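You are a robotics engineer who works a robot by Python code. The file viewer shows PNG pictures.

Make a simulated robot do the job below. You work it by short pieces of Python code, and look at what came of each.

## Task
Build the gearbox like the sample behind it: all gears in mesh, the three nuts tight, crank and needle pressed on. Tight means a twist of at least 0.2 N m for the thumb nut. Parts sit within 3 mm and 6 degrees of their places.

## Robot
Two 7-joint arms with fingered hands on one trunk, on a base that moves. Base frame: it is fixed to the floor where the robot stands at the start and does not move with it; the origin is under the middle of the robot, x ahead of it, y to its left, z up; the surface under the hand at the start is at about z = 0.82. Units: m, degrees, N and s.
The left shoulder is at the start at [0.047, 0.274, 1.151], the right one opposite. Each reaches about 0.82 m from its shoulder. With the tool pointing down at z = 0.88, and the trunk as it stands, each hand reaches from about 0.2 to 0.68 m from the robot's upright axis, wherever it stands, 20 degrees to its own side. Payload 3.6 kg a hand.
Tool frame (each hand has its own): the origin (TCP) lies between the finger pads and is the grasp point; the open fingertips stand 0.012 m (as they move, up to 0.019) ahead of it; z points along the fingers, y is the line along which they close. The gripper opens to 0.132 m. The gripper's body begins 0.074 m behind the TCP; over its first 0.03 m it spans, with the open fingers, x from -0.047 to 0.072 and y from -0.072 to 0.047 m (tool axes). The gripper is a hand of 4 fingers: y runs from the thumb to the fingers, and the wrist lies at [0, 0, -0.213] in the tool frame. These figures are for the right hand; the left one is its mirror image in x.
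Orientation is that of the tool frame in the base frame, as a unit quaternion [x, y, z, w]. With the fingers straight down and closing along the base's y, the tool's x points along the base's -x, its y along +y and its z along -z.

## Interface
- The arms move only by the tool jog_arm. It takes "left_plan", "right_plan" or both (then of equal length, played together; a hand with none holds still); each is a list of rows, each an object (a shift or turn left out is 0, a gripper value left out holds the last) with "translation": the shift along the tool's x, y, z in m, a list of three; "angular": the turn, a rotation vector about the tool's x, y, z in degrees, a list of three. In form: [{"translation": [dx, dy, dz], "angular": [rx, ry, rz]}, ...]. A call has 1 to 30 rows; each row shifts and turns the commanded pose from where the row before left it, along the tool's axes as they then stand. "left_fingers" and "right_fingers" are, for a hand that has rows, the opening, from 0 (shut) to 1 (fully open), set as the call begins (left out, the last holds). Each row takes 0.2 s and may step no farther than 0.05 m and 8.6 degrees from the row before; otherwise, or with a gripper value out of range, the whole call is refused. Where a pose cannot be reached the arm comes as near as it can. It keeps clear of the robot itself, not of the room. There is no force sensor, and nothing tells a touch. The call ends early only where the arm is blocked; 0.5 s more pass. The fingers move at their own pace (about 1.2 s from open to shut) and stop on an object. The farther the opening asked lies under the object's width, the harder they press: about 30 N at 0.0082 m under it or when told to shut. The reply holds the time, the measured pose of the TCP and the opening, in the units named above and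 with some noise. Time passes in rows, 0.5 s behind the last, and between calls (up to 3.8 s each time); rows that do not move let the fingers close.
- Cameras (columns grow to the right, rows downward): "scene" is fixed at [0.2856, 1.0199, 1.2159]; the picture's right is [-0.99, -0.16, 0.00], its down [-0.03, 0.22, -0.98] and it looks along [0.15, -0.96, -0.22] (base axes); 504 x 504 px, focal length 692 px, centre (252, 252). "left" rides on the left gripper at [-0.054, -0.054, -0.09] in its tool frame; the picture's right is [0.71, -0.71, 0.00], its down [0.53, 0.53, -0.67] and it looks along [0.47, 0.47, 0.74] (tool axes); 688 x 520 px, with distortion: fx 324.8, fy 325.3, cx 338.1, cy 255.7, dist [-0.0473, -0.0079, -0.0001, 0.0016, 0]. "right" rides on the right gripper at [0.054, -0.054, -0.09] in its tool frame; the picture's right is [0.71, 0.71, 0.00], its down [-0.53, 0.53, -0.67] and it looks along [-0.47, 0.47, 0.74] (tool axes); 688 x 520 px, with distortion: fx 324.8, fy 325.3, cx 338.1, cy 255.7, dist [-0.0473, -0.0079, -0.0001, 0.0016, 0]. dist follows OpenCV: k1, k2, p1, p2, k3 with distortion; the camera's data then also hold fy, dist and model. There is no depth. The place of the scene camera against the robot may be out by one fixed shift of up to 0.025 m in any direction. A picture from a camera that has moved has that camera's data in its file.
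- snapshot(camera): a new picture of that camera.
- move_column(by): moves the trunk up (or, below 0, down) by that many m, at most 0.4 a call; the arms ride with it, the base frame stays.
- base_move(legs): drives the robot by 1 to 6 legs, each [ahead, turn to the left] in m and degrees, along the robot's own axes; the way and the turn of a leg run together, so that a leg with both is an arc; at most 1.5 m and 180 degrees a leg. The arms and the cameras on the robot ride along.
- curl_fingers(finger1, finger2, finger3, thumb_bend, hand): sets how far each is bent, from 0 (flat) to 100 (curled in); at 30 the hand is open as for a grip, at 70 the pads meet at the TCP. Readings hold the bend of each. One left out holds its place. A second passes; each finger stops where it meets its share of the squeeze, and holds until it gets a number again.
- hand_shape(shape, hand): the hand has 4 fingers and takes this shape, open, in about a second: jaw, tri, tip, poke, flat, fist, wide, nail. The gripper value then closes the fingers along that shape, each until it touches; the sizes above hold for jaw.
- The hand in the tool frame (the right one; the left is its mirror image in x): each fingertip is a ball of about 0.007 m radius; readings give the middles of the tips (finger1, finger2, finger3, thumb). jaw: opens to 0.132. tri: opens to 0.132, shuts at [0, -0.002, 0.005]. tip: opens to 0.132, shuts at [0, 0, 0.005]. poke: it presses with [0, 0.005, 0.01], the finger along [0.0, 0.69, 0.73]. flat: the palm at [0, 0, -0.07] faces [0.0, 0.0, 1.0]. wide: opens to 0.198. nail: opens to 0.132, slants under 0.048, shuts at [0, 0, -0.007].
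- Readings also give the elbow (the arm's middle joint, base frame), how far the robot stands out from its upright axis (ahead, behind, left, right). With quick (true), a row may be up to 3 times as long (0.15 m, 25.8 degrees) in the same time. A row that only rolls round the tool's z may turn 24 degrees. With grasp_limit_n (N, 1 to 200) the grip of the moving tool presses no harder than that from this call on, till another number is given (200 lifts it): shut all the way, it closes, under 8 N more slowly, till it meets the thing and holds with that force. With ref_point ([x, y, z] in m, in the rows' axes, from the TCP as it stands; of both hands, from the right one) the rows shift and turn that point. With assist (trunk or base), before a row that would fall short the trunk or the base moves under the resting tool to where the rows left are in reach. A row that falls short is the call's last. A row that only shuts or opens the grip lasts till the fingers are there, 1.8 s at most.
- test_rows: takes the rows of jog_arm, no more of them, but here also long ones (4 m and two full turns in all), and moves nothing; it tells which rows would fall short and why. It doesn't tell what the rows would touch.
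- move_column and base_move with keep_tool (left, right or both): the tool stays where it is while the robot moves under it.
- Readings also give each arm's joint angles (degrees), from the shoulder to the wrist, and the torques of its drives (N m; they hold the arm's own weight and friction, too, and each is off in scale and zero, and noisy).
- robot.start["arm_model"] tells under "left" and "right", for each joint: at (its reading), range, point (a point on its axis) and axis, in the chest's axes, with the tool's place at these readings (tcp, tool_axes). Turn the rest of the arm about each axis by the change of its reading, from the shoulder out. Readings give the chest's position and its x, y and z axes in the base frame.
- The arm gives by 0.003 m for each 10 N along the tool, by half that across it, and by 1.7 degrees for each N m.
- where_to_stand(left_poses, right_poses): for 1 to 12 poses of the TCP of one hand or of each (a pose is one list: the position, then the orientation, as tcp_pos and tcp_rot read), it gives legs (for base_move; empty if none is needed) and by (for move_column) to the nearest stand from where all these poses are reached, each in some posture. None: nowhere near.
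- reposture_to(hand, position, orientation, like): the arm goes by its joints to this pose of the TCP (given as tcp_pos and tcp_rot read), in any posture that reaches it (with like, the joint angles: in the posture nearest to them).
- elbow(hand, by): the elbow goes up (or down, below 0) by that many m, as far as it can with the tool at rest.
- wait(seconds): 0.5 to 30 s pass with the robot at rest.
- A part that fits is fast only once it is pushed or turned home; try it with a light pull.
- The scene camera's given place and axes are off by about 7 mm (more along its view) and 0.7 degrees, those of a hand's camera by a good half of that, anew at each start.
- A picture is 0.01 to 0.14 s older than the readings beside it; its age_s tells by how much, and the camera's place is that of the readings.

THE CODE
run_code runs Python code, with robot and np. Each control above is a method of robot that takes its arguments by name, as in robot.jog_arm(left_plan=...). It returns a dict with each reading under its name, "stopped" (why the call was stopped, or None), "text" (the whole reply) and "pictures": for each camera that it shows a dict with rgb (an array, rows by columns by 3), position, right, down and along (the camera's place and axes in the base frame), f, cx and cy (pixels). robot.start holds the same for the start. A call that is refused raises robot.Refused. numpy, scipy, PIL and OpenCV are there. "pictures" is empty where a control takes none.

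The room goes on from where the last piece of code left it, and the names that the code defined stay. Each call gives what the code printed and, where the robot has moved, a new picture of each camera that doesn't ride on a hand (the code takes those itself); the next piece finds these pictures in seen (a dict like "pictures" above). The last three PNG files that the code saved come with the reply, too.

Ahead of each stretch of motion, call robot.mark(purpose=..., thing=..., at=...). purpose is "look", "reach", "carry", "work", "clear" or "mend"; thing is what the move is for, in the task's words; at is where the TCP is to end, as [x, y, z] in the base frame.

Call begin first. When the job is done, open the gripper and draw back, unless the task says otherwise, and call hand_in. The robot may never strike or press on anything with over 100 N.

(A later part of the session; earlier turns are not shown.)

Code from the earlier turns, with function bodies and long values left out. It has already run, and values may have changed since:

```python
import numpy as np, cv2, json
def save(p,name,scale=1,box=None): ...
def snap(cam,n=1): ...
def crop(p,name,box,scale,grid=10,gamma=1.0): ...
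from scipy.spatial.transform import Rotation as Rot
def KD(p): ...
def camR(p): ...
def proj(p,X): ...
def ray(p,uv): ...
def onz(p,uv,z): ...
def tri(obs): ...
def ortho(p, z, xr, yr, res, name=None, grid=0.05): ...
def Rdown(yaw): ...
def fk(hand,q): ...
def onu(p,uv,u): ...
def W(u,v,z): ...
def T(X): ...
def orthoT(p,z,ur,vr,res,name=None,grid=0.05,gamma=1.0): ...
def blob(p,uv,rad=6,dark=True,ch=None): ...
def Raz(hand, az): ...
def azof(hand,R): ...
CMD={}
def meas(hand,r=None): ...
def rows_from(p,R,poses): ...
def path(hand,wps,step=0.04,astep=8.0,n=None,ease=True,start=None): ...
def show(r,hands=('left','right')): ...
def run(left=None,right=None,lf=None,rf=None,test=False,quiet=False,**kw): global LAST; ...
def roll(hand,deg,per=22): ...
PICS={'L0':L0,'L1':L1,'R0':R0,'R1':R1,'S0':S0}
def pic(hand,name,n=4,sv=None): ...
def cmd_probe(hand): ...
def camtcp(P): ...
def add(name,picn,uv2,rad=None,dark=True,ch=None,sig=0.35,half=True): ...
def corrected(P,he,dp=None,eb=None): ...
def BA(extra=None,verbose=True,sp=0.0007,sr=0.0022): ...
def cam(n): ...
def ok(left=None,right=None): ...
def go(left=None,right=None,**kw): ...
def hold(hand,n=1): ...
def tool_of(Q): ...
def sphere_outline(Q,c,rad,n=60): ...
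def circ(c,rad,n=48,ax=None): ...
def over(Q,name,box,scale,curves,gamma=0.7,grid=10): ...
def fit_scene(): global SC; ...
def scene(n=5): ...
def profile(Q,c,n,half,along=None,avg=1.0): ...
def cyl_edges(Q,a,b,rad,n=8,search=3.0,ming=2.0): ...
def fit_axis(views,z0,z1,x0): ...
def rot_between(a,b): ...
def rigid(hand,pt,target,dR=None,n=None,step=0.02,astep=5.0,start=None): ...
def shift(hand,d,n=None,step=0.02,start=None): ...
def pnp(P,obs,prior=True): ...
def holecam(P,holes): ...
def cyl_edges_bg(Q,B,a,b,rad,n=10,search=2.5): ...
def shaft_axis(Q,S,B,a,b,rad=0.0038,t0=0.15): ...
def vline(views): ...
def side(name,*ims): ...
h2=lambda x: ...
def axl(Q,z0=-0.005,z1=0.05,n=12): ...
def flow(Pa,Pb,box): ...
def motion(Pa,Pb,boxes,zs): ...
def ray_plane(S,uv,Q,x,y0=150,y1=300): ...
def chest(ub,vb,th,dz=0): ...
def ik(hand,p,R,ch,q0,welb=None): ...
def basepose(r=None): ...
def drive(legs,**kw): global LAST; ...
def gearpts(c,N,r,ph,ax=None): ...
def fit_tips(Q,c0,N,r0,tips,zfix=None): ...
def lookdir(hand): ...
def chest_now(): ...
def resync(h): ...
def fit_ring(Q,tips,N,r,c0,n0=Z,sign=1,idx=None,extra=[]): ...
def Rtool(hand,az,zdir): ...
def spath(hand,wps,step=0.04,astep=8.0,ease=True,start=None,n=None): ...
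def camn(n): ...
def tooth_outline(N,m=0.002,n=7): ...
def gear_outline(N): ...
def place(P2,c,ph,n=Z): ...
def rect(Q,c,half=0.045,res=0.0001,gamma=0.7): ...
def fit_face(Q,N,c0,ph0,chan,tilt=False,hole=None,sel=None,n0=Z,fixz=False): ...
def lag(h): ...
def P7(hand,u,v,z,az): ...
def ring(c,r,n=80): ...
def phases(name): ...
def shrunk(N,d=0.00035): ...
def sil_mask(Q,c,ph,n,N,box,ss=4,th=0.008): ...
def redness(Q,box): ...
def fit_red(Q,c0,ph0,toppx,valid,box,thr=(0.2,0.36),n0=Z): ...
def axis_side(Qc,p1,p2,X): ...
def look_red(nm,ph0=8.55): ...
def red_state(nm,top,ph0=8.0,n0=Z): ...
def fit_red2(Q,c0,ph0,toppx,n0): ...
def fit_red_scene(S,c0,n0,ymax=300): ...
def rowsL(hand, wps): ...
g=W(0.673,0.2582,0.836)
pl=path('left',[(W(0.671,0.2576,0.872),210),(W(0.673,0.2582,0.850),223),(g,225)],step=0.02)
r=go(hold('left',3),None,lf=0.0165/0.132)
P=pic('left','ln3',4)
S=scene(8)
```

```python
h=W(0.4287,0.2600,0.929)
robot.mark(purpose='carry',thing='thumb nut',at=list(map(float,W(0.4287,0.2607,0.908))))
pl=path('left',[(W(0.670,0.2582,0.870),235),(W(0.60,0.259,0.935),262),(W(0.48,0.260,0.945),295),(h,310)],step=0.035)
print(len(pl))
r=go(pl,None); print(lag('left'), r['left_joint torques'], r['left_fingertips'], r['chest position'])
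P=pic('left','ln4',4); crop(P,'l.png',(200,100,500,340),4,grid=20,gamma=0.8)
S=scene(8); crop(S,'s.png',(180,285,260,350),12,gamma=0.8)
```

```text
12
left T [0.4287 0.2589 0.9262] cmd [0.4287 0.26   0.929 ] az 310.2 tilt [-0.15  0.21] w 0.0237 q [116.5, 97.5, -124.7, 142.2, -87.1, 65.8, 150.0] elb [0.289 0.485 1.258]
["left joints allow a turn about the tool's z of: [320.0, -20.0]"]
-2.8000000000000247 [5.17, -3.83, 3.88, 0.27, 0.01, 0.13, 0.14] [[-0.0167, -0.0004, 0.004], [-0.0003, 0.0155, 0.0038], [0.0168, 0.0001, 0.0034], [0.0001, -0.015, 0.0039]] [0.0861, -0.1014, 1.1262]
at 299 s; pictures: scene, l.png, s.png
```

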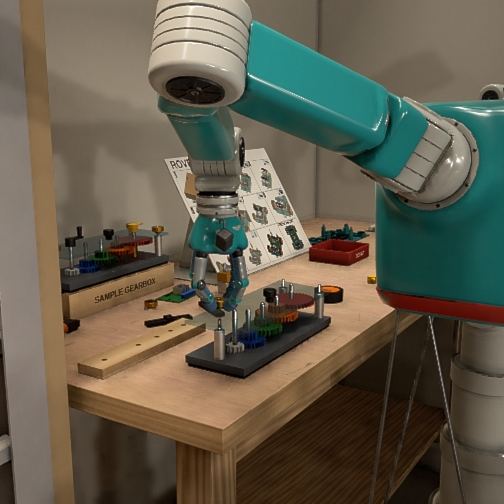

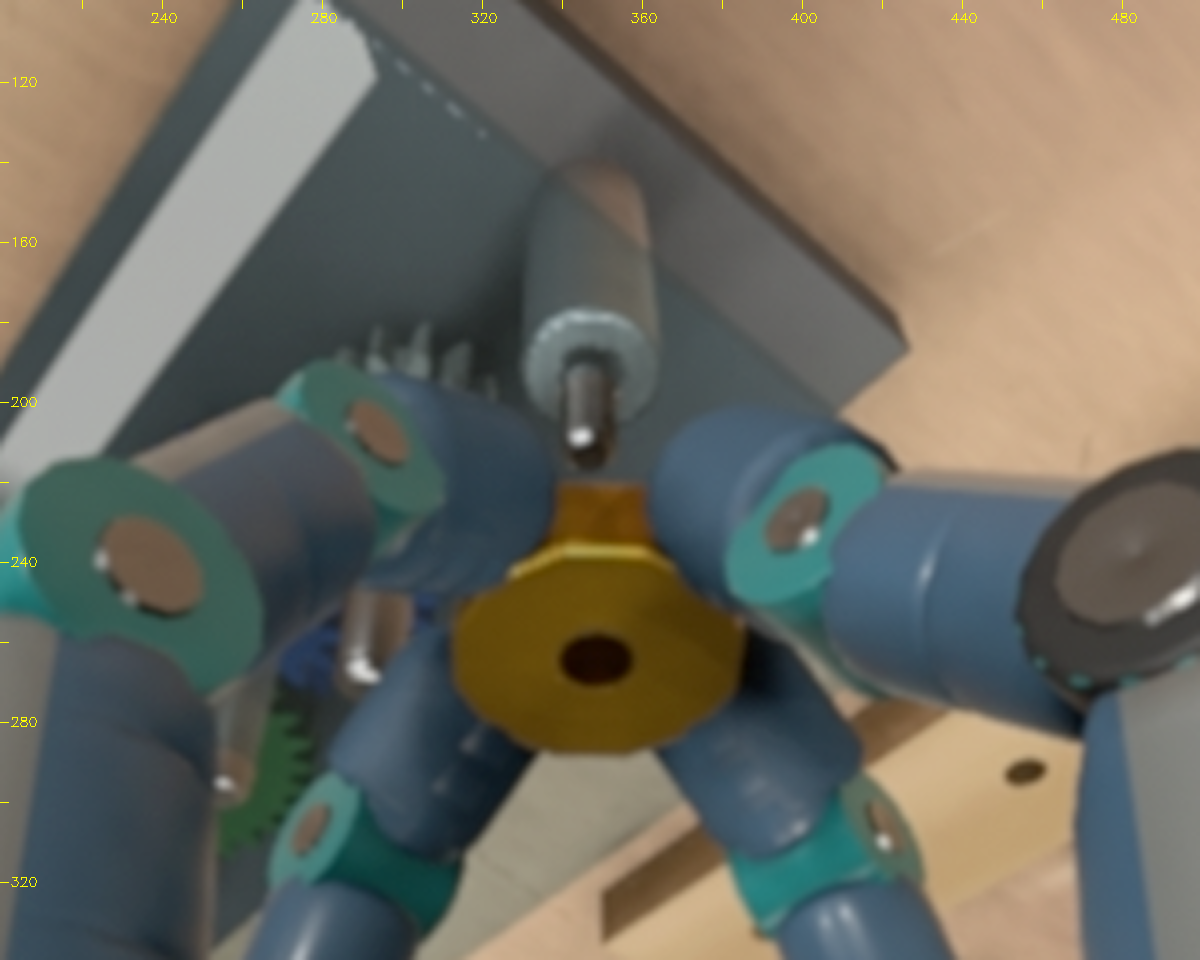

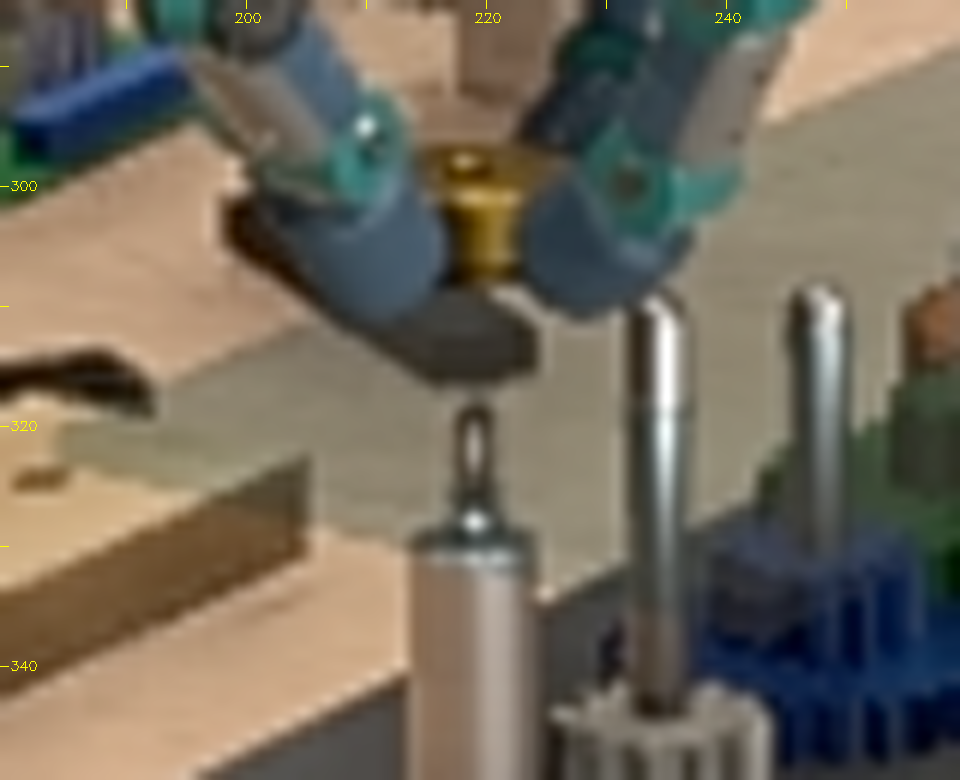

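```python
Q=camn('ln4'); tz=meas('left')[0][2]
n=onz(Q,(348.3,264.5),tz+0.0045); print('nut',T(n), 'dia',np.linalg.norm(onz(Q,(312,263),tz+0.0045)-onz(Q,(385.3,263),tz+0.0045)))
for nm,px,z in [('ptop',(347.2,192.2),0.8855),('tip',(346.8,210.8),0.897),('in',(292,265),0.9015)]:
    print(nm,T(onz(Q,px,z)))
print('pillar dia',np.linalg.norm(onz(Q,(330.4,191),0.8855)-onz(Q,(364,191),0.8855)))
for X in [n, onz(Q,(346.8,210.8),0.897), onz(Q,(292,265),0.9015)]: print(proj(S,np.array([X+[0,0,0.003]])))
crop(Q,'a.png',(320,165,380,290),9,gamma=0.8)
```

```text
nut [0.4267 0.2606 0.9307] dia 0.025735445710888035
ptop [0.4254 0.2627 0.8855]
tip [0.4266 0.2607 0.897 ]
in [0.4248 0.2229 0.9015]
pillar dia 0.015159814018483736
[[220.3676 299.0519]]
[[220.5527 321.444 ]]
[[235.7706 311.9864]]
at 299 s; pictures: a.png
```

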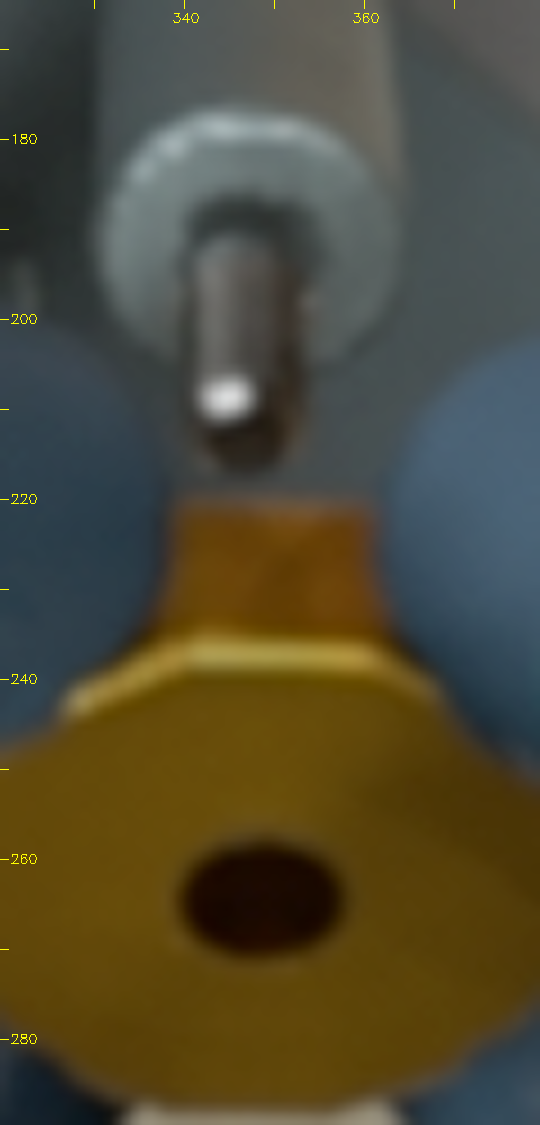

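```python
S=scene(16); crop(S,'s.png',(200,290,240,335),24,gamma=0.8)
a=tri([(Q,(348.3,264.5)),(S,(218.5,298.4))]); b=tri([(Q,(346.8,210.8)),(S,(218.8,320.0))]); c=tri([(Q,(347.2,192.2)),(S,(218.9,329.6))])
print(a,b,c)
```

```text
(array([0.4944, 0.0801, 0.9356]), [array([4.9, 1.2]), array([1.1, 0.2])]) (array([0.4943, 0.08  , 0.9033]), [array([3.8, 0.7]), array([1.1, 0.1])]) (array([0.4945, 0.0803, 0.8889]), [array([3. , 0.5]), array([0.9, 0.1])])
at 299 s; pictures: s.png
```

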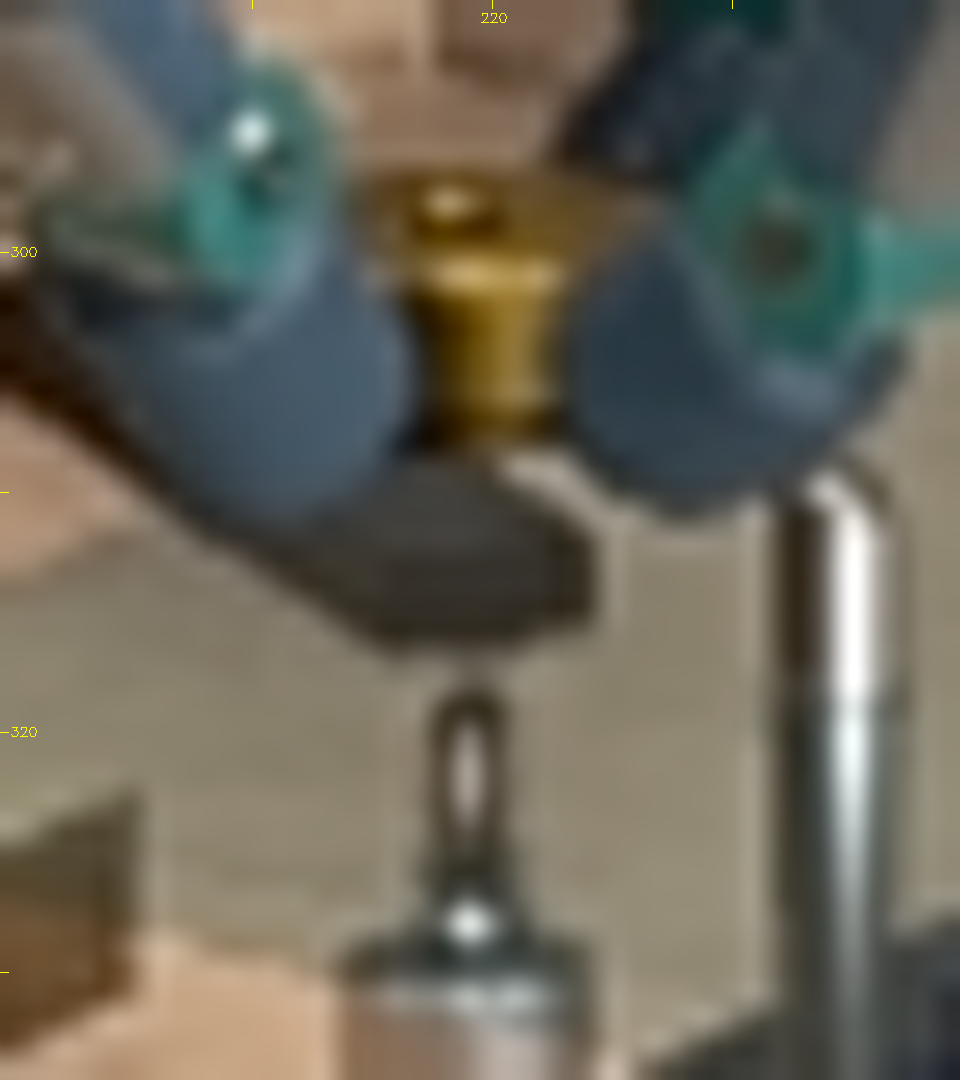

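```python
pl=path('left',[(W(0.4288,0.2602,0.9085),None)],n=5)
r=go(pl,None); print(lag('left'), r['left_joint torques'], r['left_fingertips'])
P=pic('left','ln5',4); crop(P,'l.png',(260,160,440,320),6,grid=20,gamma=0.8)
S=scene(10); crop(S,'s.png',(195,295,245,340),20,gamma=0.8)
```

```text
left T [0.4301 0.2608 0.9075] cmd [0.4288 0.2602 0.9085] az 310.1 tilt [-0.15  0.21] w 0.0238 q [113.3, 95.7, -125.6, 141.9, -90.7, 62.8, 151.7] elb [0.299 0.481 1.254]
["left joints allow a turn about the tool's z of: [320.0, -20.0]"]
-1.0000000000000009 [3.92, -2.48, 2.79, 0.93, 0.02, -0.11, 0.2] [[-0.0167, -0.0004, 0.004], [-0.0003, 0.0155, 0.0038], [0.0168, 0.0001, 0.0034], [0.0001, -0.015, 0.0039]]
at 300 s; pictures: scene, l.png, s.png
```

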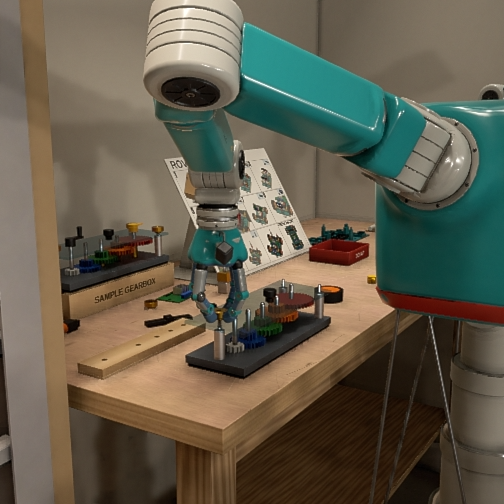

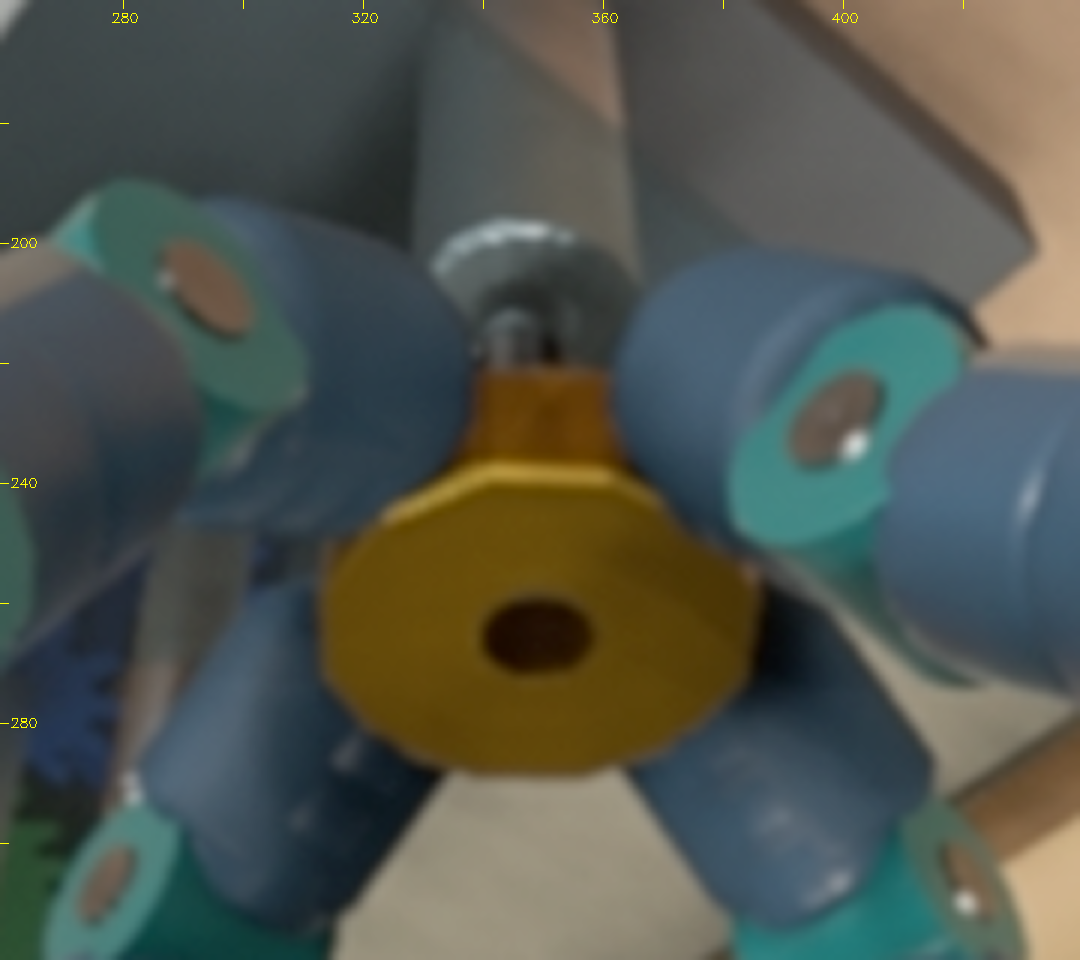

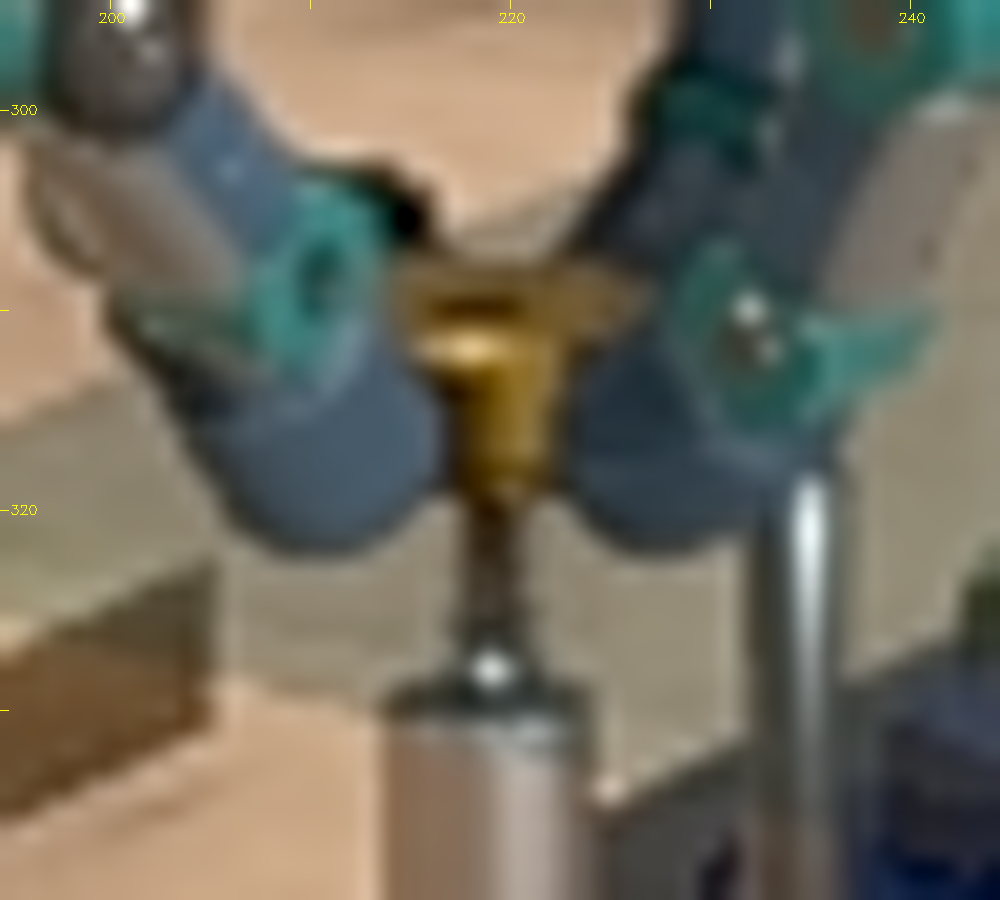

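```python
robot.mark(purpose='work',thing='thumb nut',at=list(map(float,W(0.4288,0.2602,0.903))))
p,R=CMD['left']; p1=p+[0,0,-0.001]
pl=[(p1,Rot.from_euler('z',-6,degrees=True)*R)]+[(p1,Rot.from_euler('z',-6-22.6*(i+1),degrees=True)*R) for i in range(13)]
r=go(pl,None); print(lag('left'), r['left_joint torques'], r['left_fingertips'])
P=pic('left','ln6',4); crop(P,'l.png',(260,160,440,320),6,grid=20,gamma=0.8)
S=scene(10); crop(S,'s.png',(195,295,245,340),20,gamma=0.8)
```

```text
left T [0.4296 0.2611 0.9053] cmd [0.4288 0.2602 0.9075] az 10.3 tilt [-0.14  0.18] w 0.0241 q [111.0, 96.1, -123.8, 142.1, -91.4, 62.9, -148.4] elb [0.298 0.483 1.255]
["left joints allow a turn about the tool's z of: [20.0, -320.0]"]
-2.1999999999999797 [5.86, -1.85, 4.45, -0.12, -0.61, 0.17, 0.24] [[-0.0167, -0.0004, 0.004], [-0.0008, 0.0155, 0.0033], [0.0147, 0.0003, 0.0032], [-0.0005, -0.0151, 0.0026]]
at 304 s; pictures: scene, l.png, s.png
```

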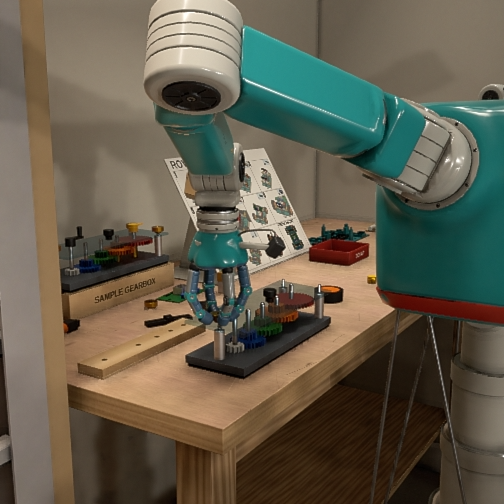

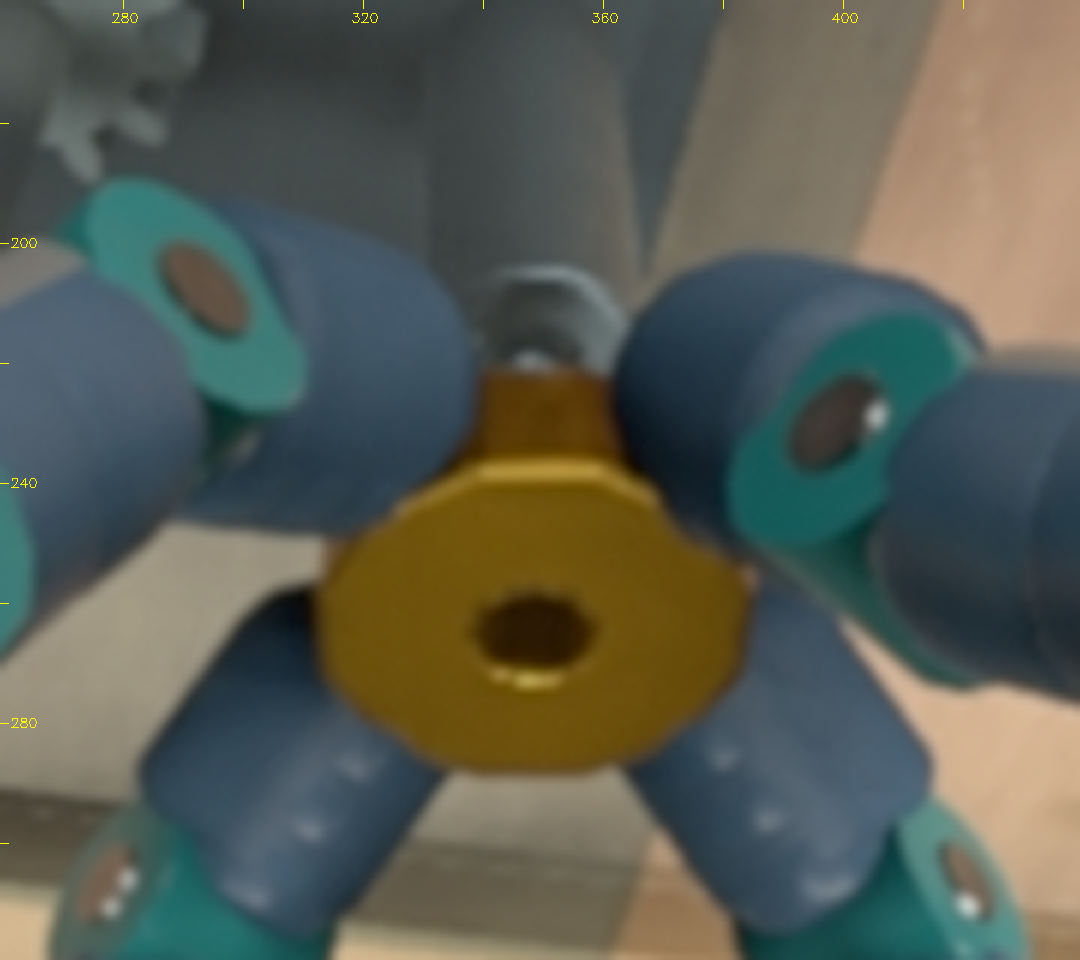

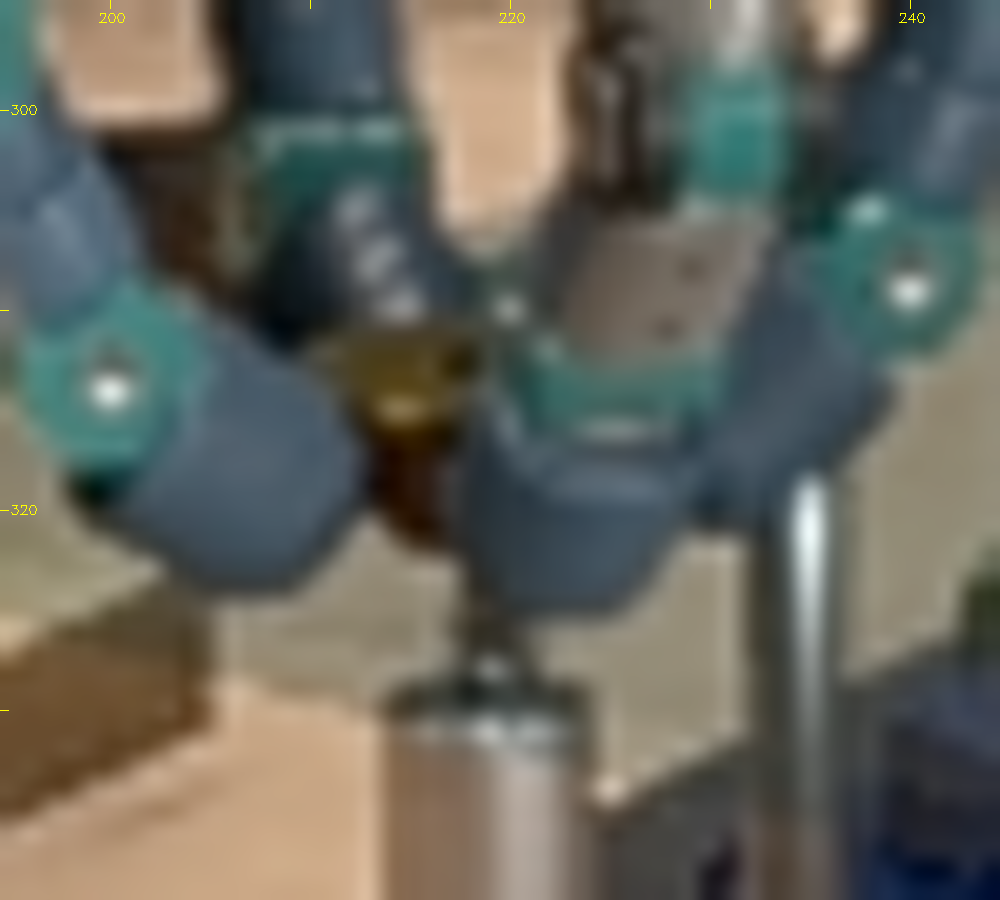

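```python
def rollrows(hand,p,a0,a1,per=23):
    n=int(np.ceil(abs(a1-a0)/per)); return [(p,Raz(hand,a0+(a1-a0)*(i+1)/n)) for i in range(n)]
c=np.array([0.4285,0.2600])
def at(z,c_=None): 
    c_=c if c_ is None else c_; return W(c_[0],c_[1],z)
pl=hold('left',2)+[(at(0.9145),Raz('left',16))]+rollrows('left',at(0.9145),16,280)
r=go(pl,None,lf=0.032/0.132); print(lag('left'), r['left_joint torques'], r['left_fingertips'])
P=pic('left','ln7',4); crop(P,'l.png',(260,160,440,320),6,grid=20,gamma=0.8)
S=scene(10); crop(S,'s.png',(195,295,245,340),20,gamma=0.8)
```

```text
left T [0.429  0.2592 0.9119] cmd [0.4285 0.26   0.9145] az 280.1 tilt [-0.22  0.14] w 0.0324 q [112.5, 97.0, -123.2, 142.2, -89.4, 64.2, 121.0] elb [0.295 0.484 1.252]
["left joints allow a turn about the tool's z of: [290.0, -50.0]"]
-2.5999999999999357 [4.76, -1.93, 3.73, 0.48, 0.09, 0.1, 0.14] [[-0.0224, -0.0004, 0.0048], [0.0001, 0.0223, 0.0052], [0.0218, -0.0003, 0.0046], [-0.0001, -0.0228, 0.0052]]
at 308 s; pictures: scene, l.png, s.png
```

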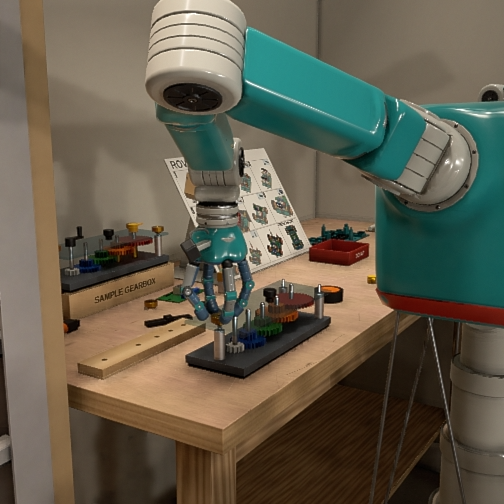

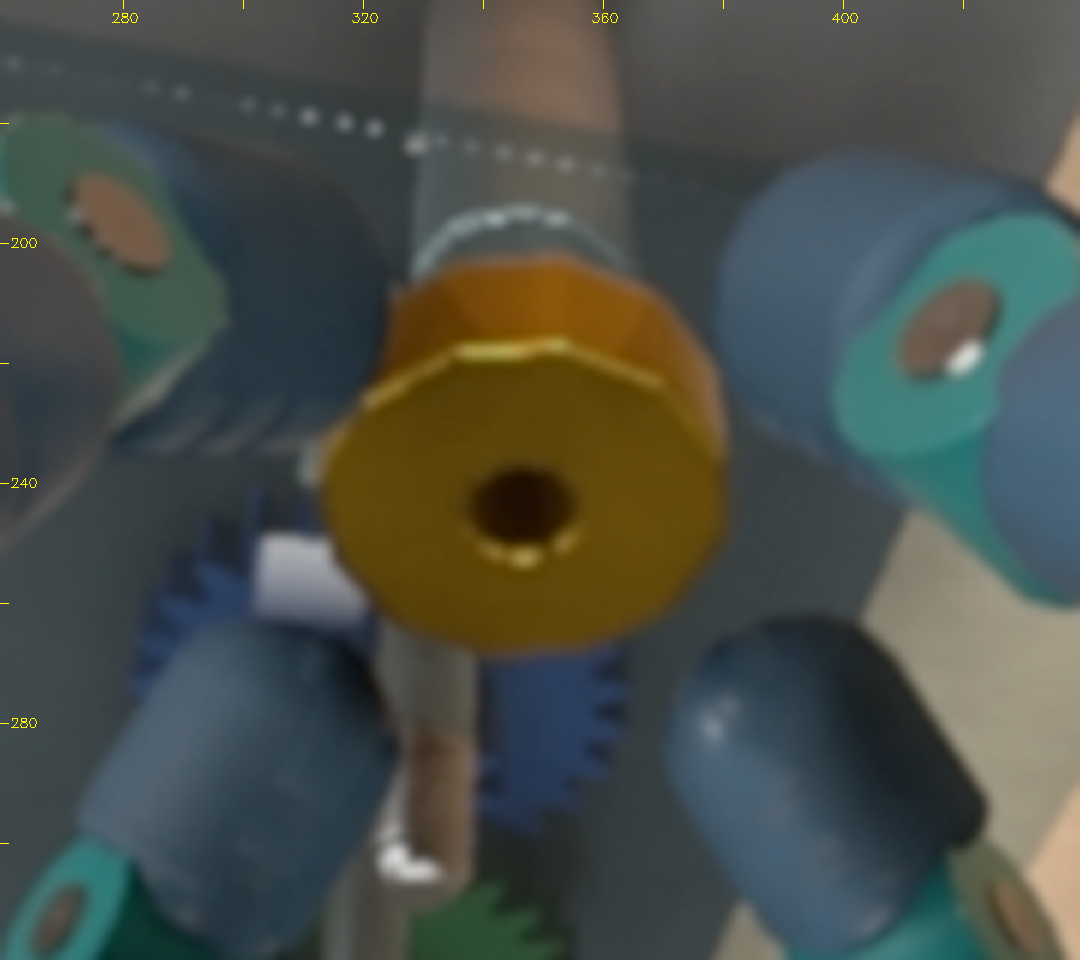

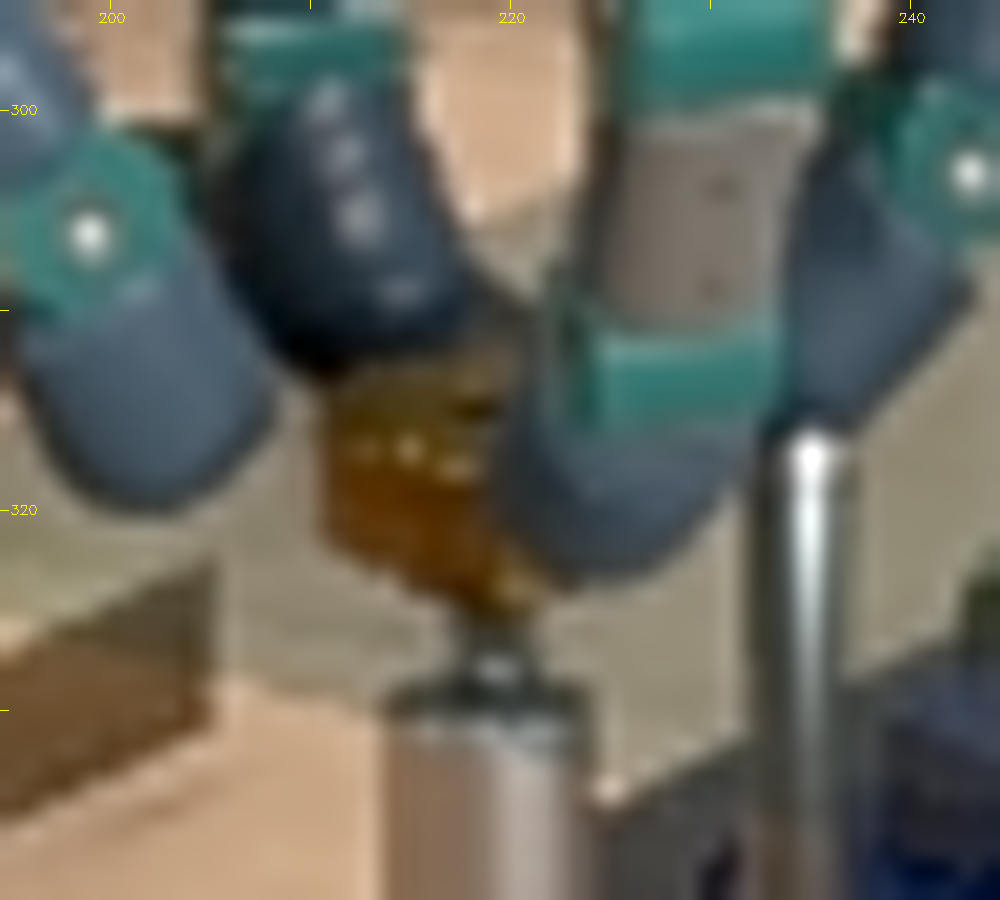

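```python
c=np.array([0.4277,0.2597])
pl=path('left',[(at(0.9052),280)],n=2)
r=go(pl,None); print(lag('left'), r['left_joint torques'])
r=go(hold('left',2),None,lf=0.0165/0.132); print(lag('left'), r['left_joint torques'], r['left_fingertips'])
P=pic('left','ln8',4); crop(P,'l.png',(260,160,440,320),6,grid=20,gamma=0.8)
S=scene(10); crop(S,'s.png',(195,295,245,340),20,gamma=0.8)
```

```text
left T [0.4286 0.2586 0.9037] cmd [0.4277 0.2597 0.9052] az 279.8 tilt [-0.22  0.14] w 0.0325 q [111.0, 95.5, -124.5, 142.0, -91.8, 62.1, 122.1] elb [0.298 0.483 1.258]
["left joints allow a turn about the tool's z of: [290.0, -50.0]"]
-1.5000000000000568 [5.49, -1.77, 3.52, 0.89, -0.02, 0.13, 0.15]
left T [0.4277 0.2601 0.9022] cmd [0.4277 0.2597 0.9052] az 279.9 tilt [-0.11  0.01] w 0.0232 q [110.9, 95.4, -124.5, 142.0, -91.8, 62.0, 122.0] elb [0.303 0.48  1.253]
["left joints allow a turn about the tool's z of: [290.0, -50.0]"]
-3.0000000000000027 [6.72, -1.37, 4.88, 0.16, -0.1, 0.12, 0.17] [[-0.016, -0.0003, 0.004], [0.0, 0.0171, 0.0043], [0.0155, -0.0001, 0.0038], [-0.0004, -0.0159, 0.0044]]
at 310 s; pictures: scene, l.png, s.png
```

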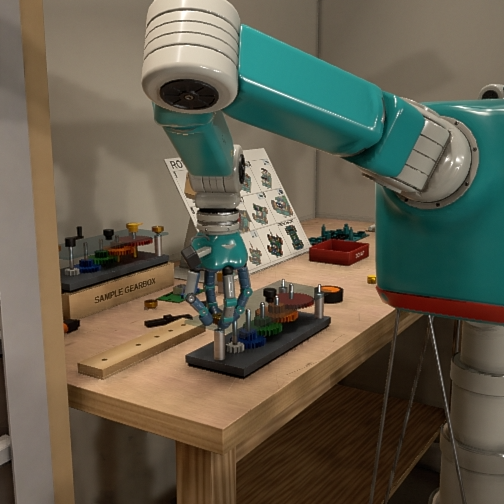

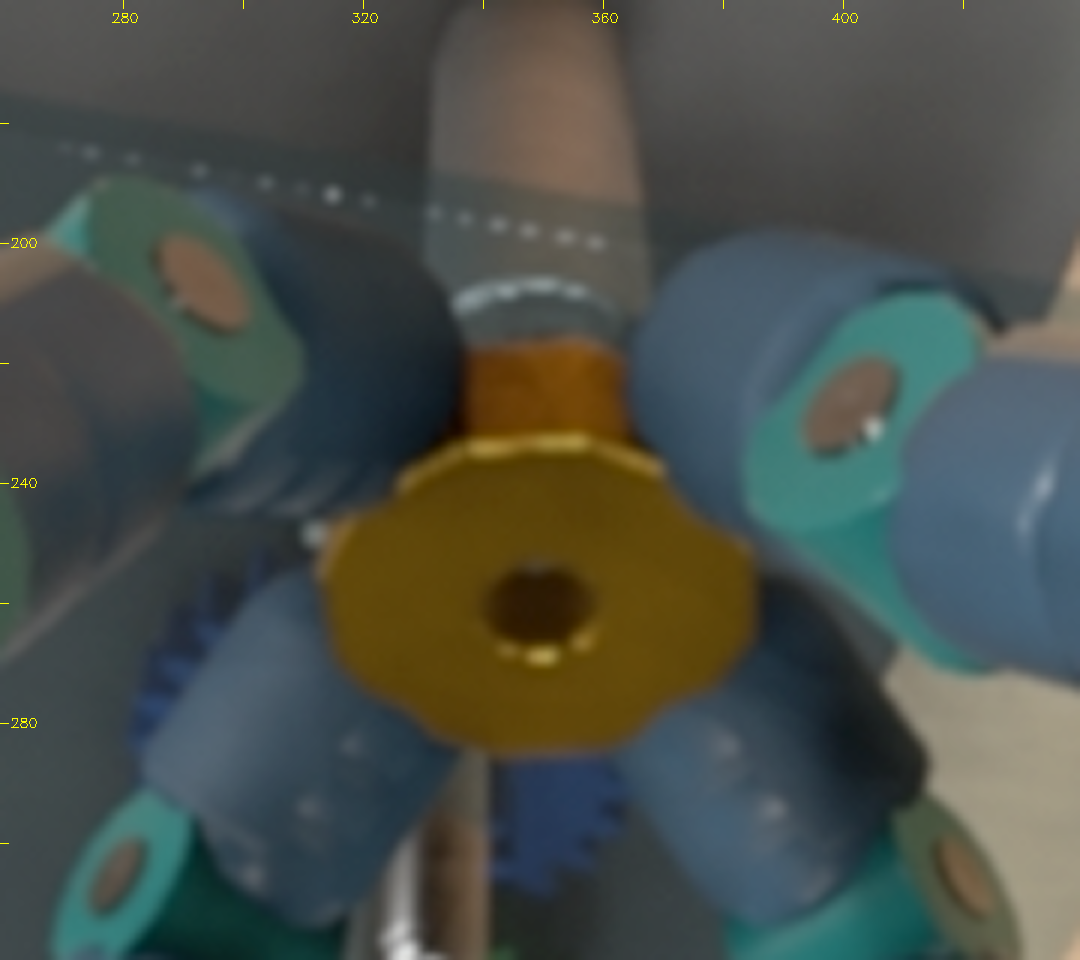

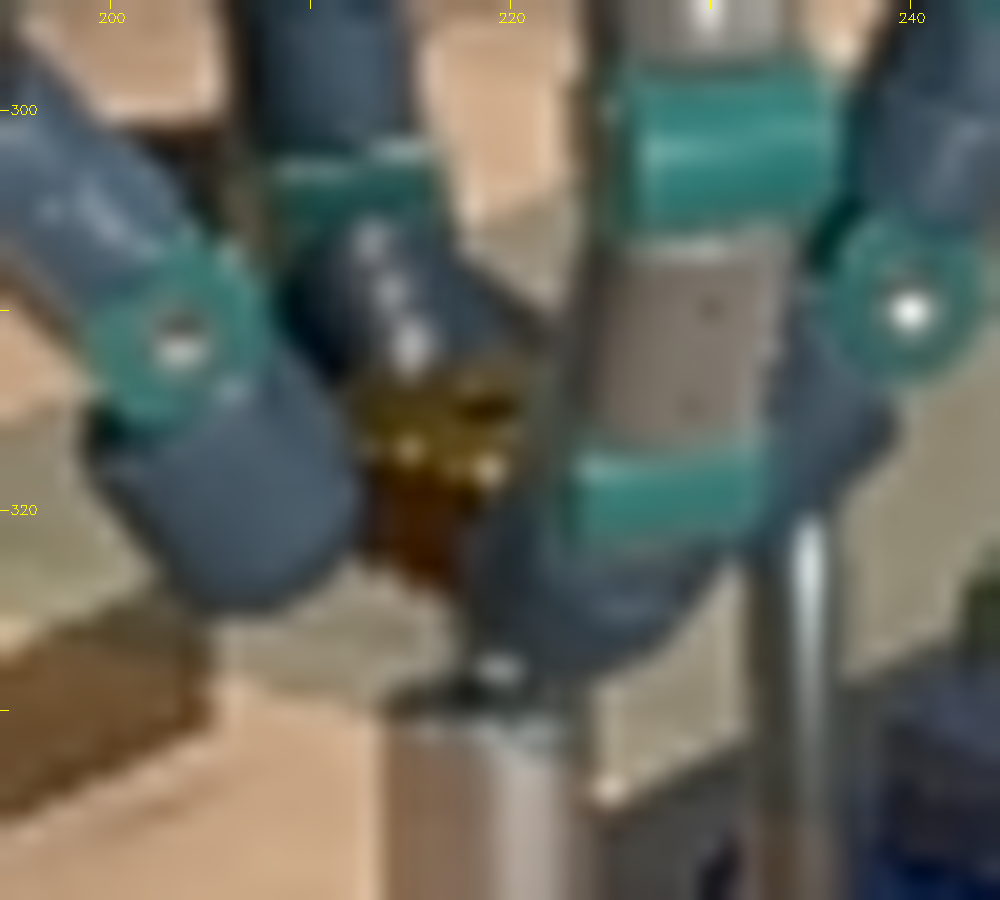

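```python
def nutlook(hand,name,box):
    P=pic(hand,name,4); crop(P,'l.png',(260,160,440,320),6,grid=20,gamma=0.8)
    S=scene(10); crop(S,'s.png',box,20,gamma=0.8); return S
def st(hand,r): print('lag',round(lag(hand),1),'tq',r[hand+'_joint torques'],'tips',r[hand+'_fingertips'])
bL=(195,295,245,340)
pl=[(at(0.9040),Raz('left',274))]+rollrows('left',at(0.9040),274,145)
r=go(pl,None); st('left',r); S=nutlook('left','ln9',bL)
```

```text
left T [0.4265 0.2601 0.9024] cmd [0.4277 0.2597 0.904 ] az 144.9 tilt [-0.13  0.44] w 0.0241 q [111.2, 95.5, -124.8, 142.3, -92.3, 62.2, -12.3] elb [0.299 0.48  1.256]
["left joints allow a turn about the tool's z of: [160.0, -180.0]"]
lag -1.6 tq [5.95, -2.15, 5.05, 0.17, -0.23, -0.45, 0.09] tips [[-0.016, -0.0003, 0.004], [-0.0001, 0.015, 0.0041], [0.0155, -0.0001, 0.0038], [-0.0005, -0.0149, 0.0032]]
at 312 s; pictures: scene, l.png, s.png
```

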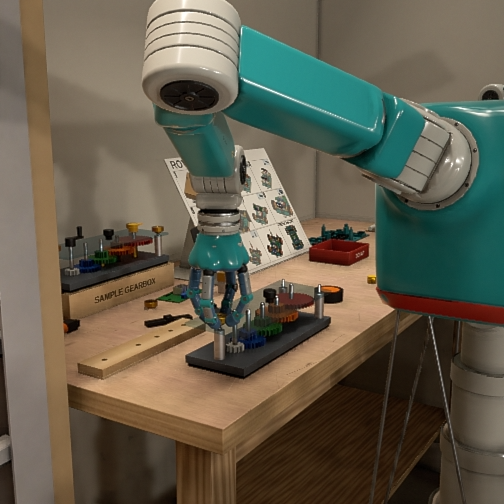

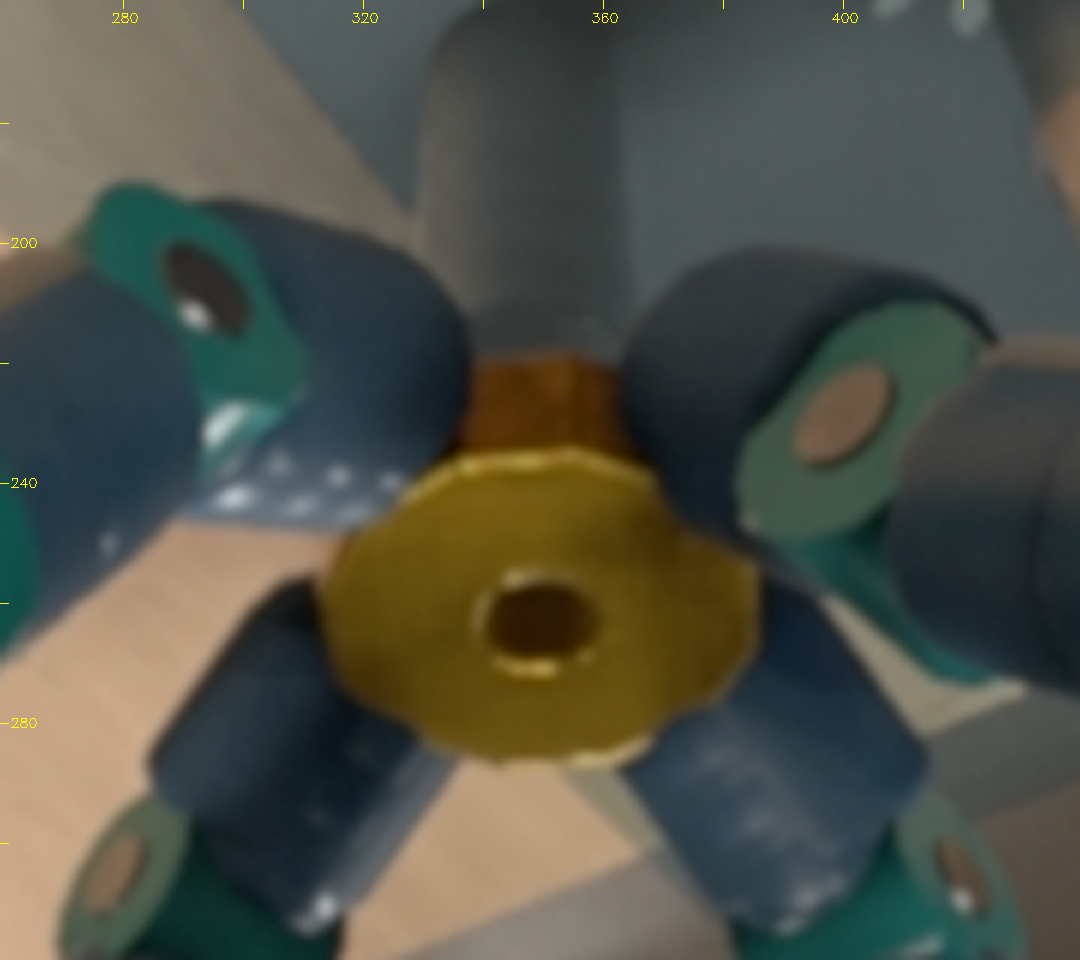

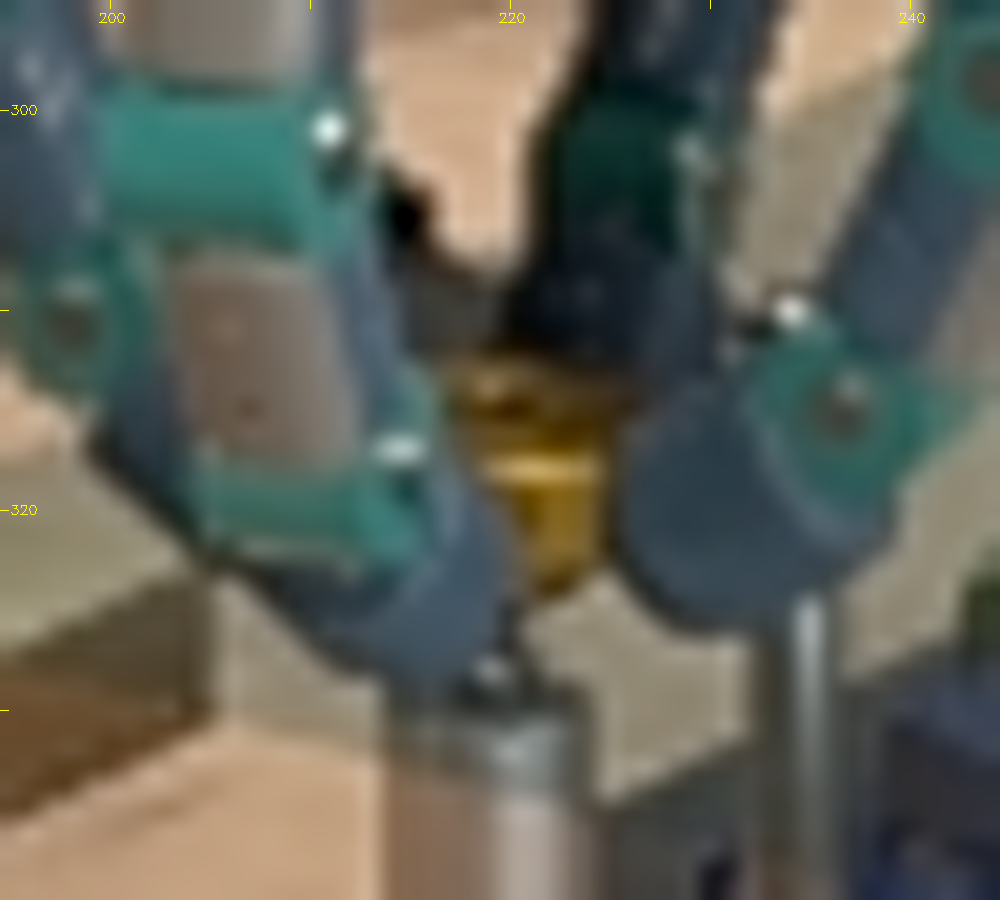

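```python
S=scene(24)
crop(S,'s.png',(120,215,175,265),20,gamma=0.8)
crop(S,'s2.png',(56,215,125,290),15,gamma=0.8)
print([k for k in PICS][:200])
```

```text
['L0', 'L1', 'R0', 'R1', 'S0', 'L2', 'R2', 'L3', 'R3', 'L4', 'R4', 'L5', 'L6', 'L7', 'L8', 'L9', 'L10', 'L11', 'L12', 'L13', 'L14', 'L15', 'L16', 'L17', 'L18', 'L19', 'L20', 'L21', 'L22', 'L23', 'L24', 'L25', 'L26', 'L27', 'L28', 'L29', 'L30', 'L31', 'L32', 'L33', 'L34', 'R5', 'R6', 'R7', 'R8', 'R9', 'R10', 'R11', 'R12', 'R13', 'R14', 'R15', 'R16', 'R17', 'R18', 'R19', 'R20', 'R21', 'R22', 'R23', 'R24', 'R25', 'R26', 'R27', 'R28', 'R29', 'R30', 'R31', 'R32', 'R33', 'R34', 'R35', 'R36', 'R37', 'R38', 'R39', 'R40', 'L40', 'R41', 'L41', 'L42', 'l_fall2', 'r_fall2', 'lb1', 'ro1', 'lb2', 'lb3', 'lb4', 'lb5', 'lb6', 'lb7', 'lb8', 'lb9', 'lb10', 'lb11', 'lg1', 'lg2', 'lg3', 'lg4', 'lg5', 'lg6', 'lg7', 'lg8', 'lr1', 'ro2', 'ro3', 'ro4', 'ro5', 'ro5b', 'lr2', 'ro6', 'ro7', 'ro8', 'ro9', 'ro10', 'ro11', 'rs1', 'lr3', 'lr4', 'rs2', 'rs3', 'rs4', 'lr5', 'rs5', 'lr6', 'lr7', 'rk1', 'lr8', 'lr8r', 'lr9', 'lr9r', 'lr10', 'lr10r', 'lr11', 'lr12', 'lr13', 'lr14', 'lr15', 'ln0', 'rk2', 'rk3', 'rk4', 'rk5', 'rp1', 'lp1', 'rp2', 'lp2', 'rp3', 'rp4', 'rp5', 'lp5', 'rpark', 'ln1', 'ln2', 'ln3', 'ln4', 'ln5', 'ln6', 'ln7', 'ln8', 'ln9']
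at 312 s; pictures: s.png, s2.png
```

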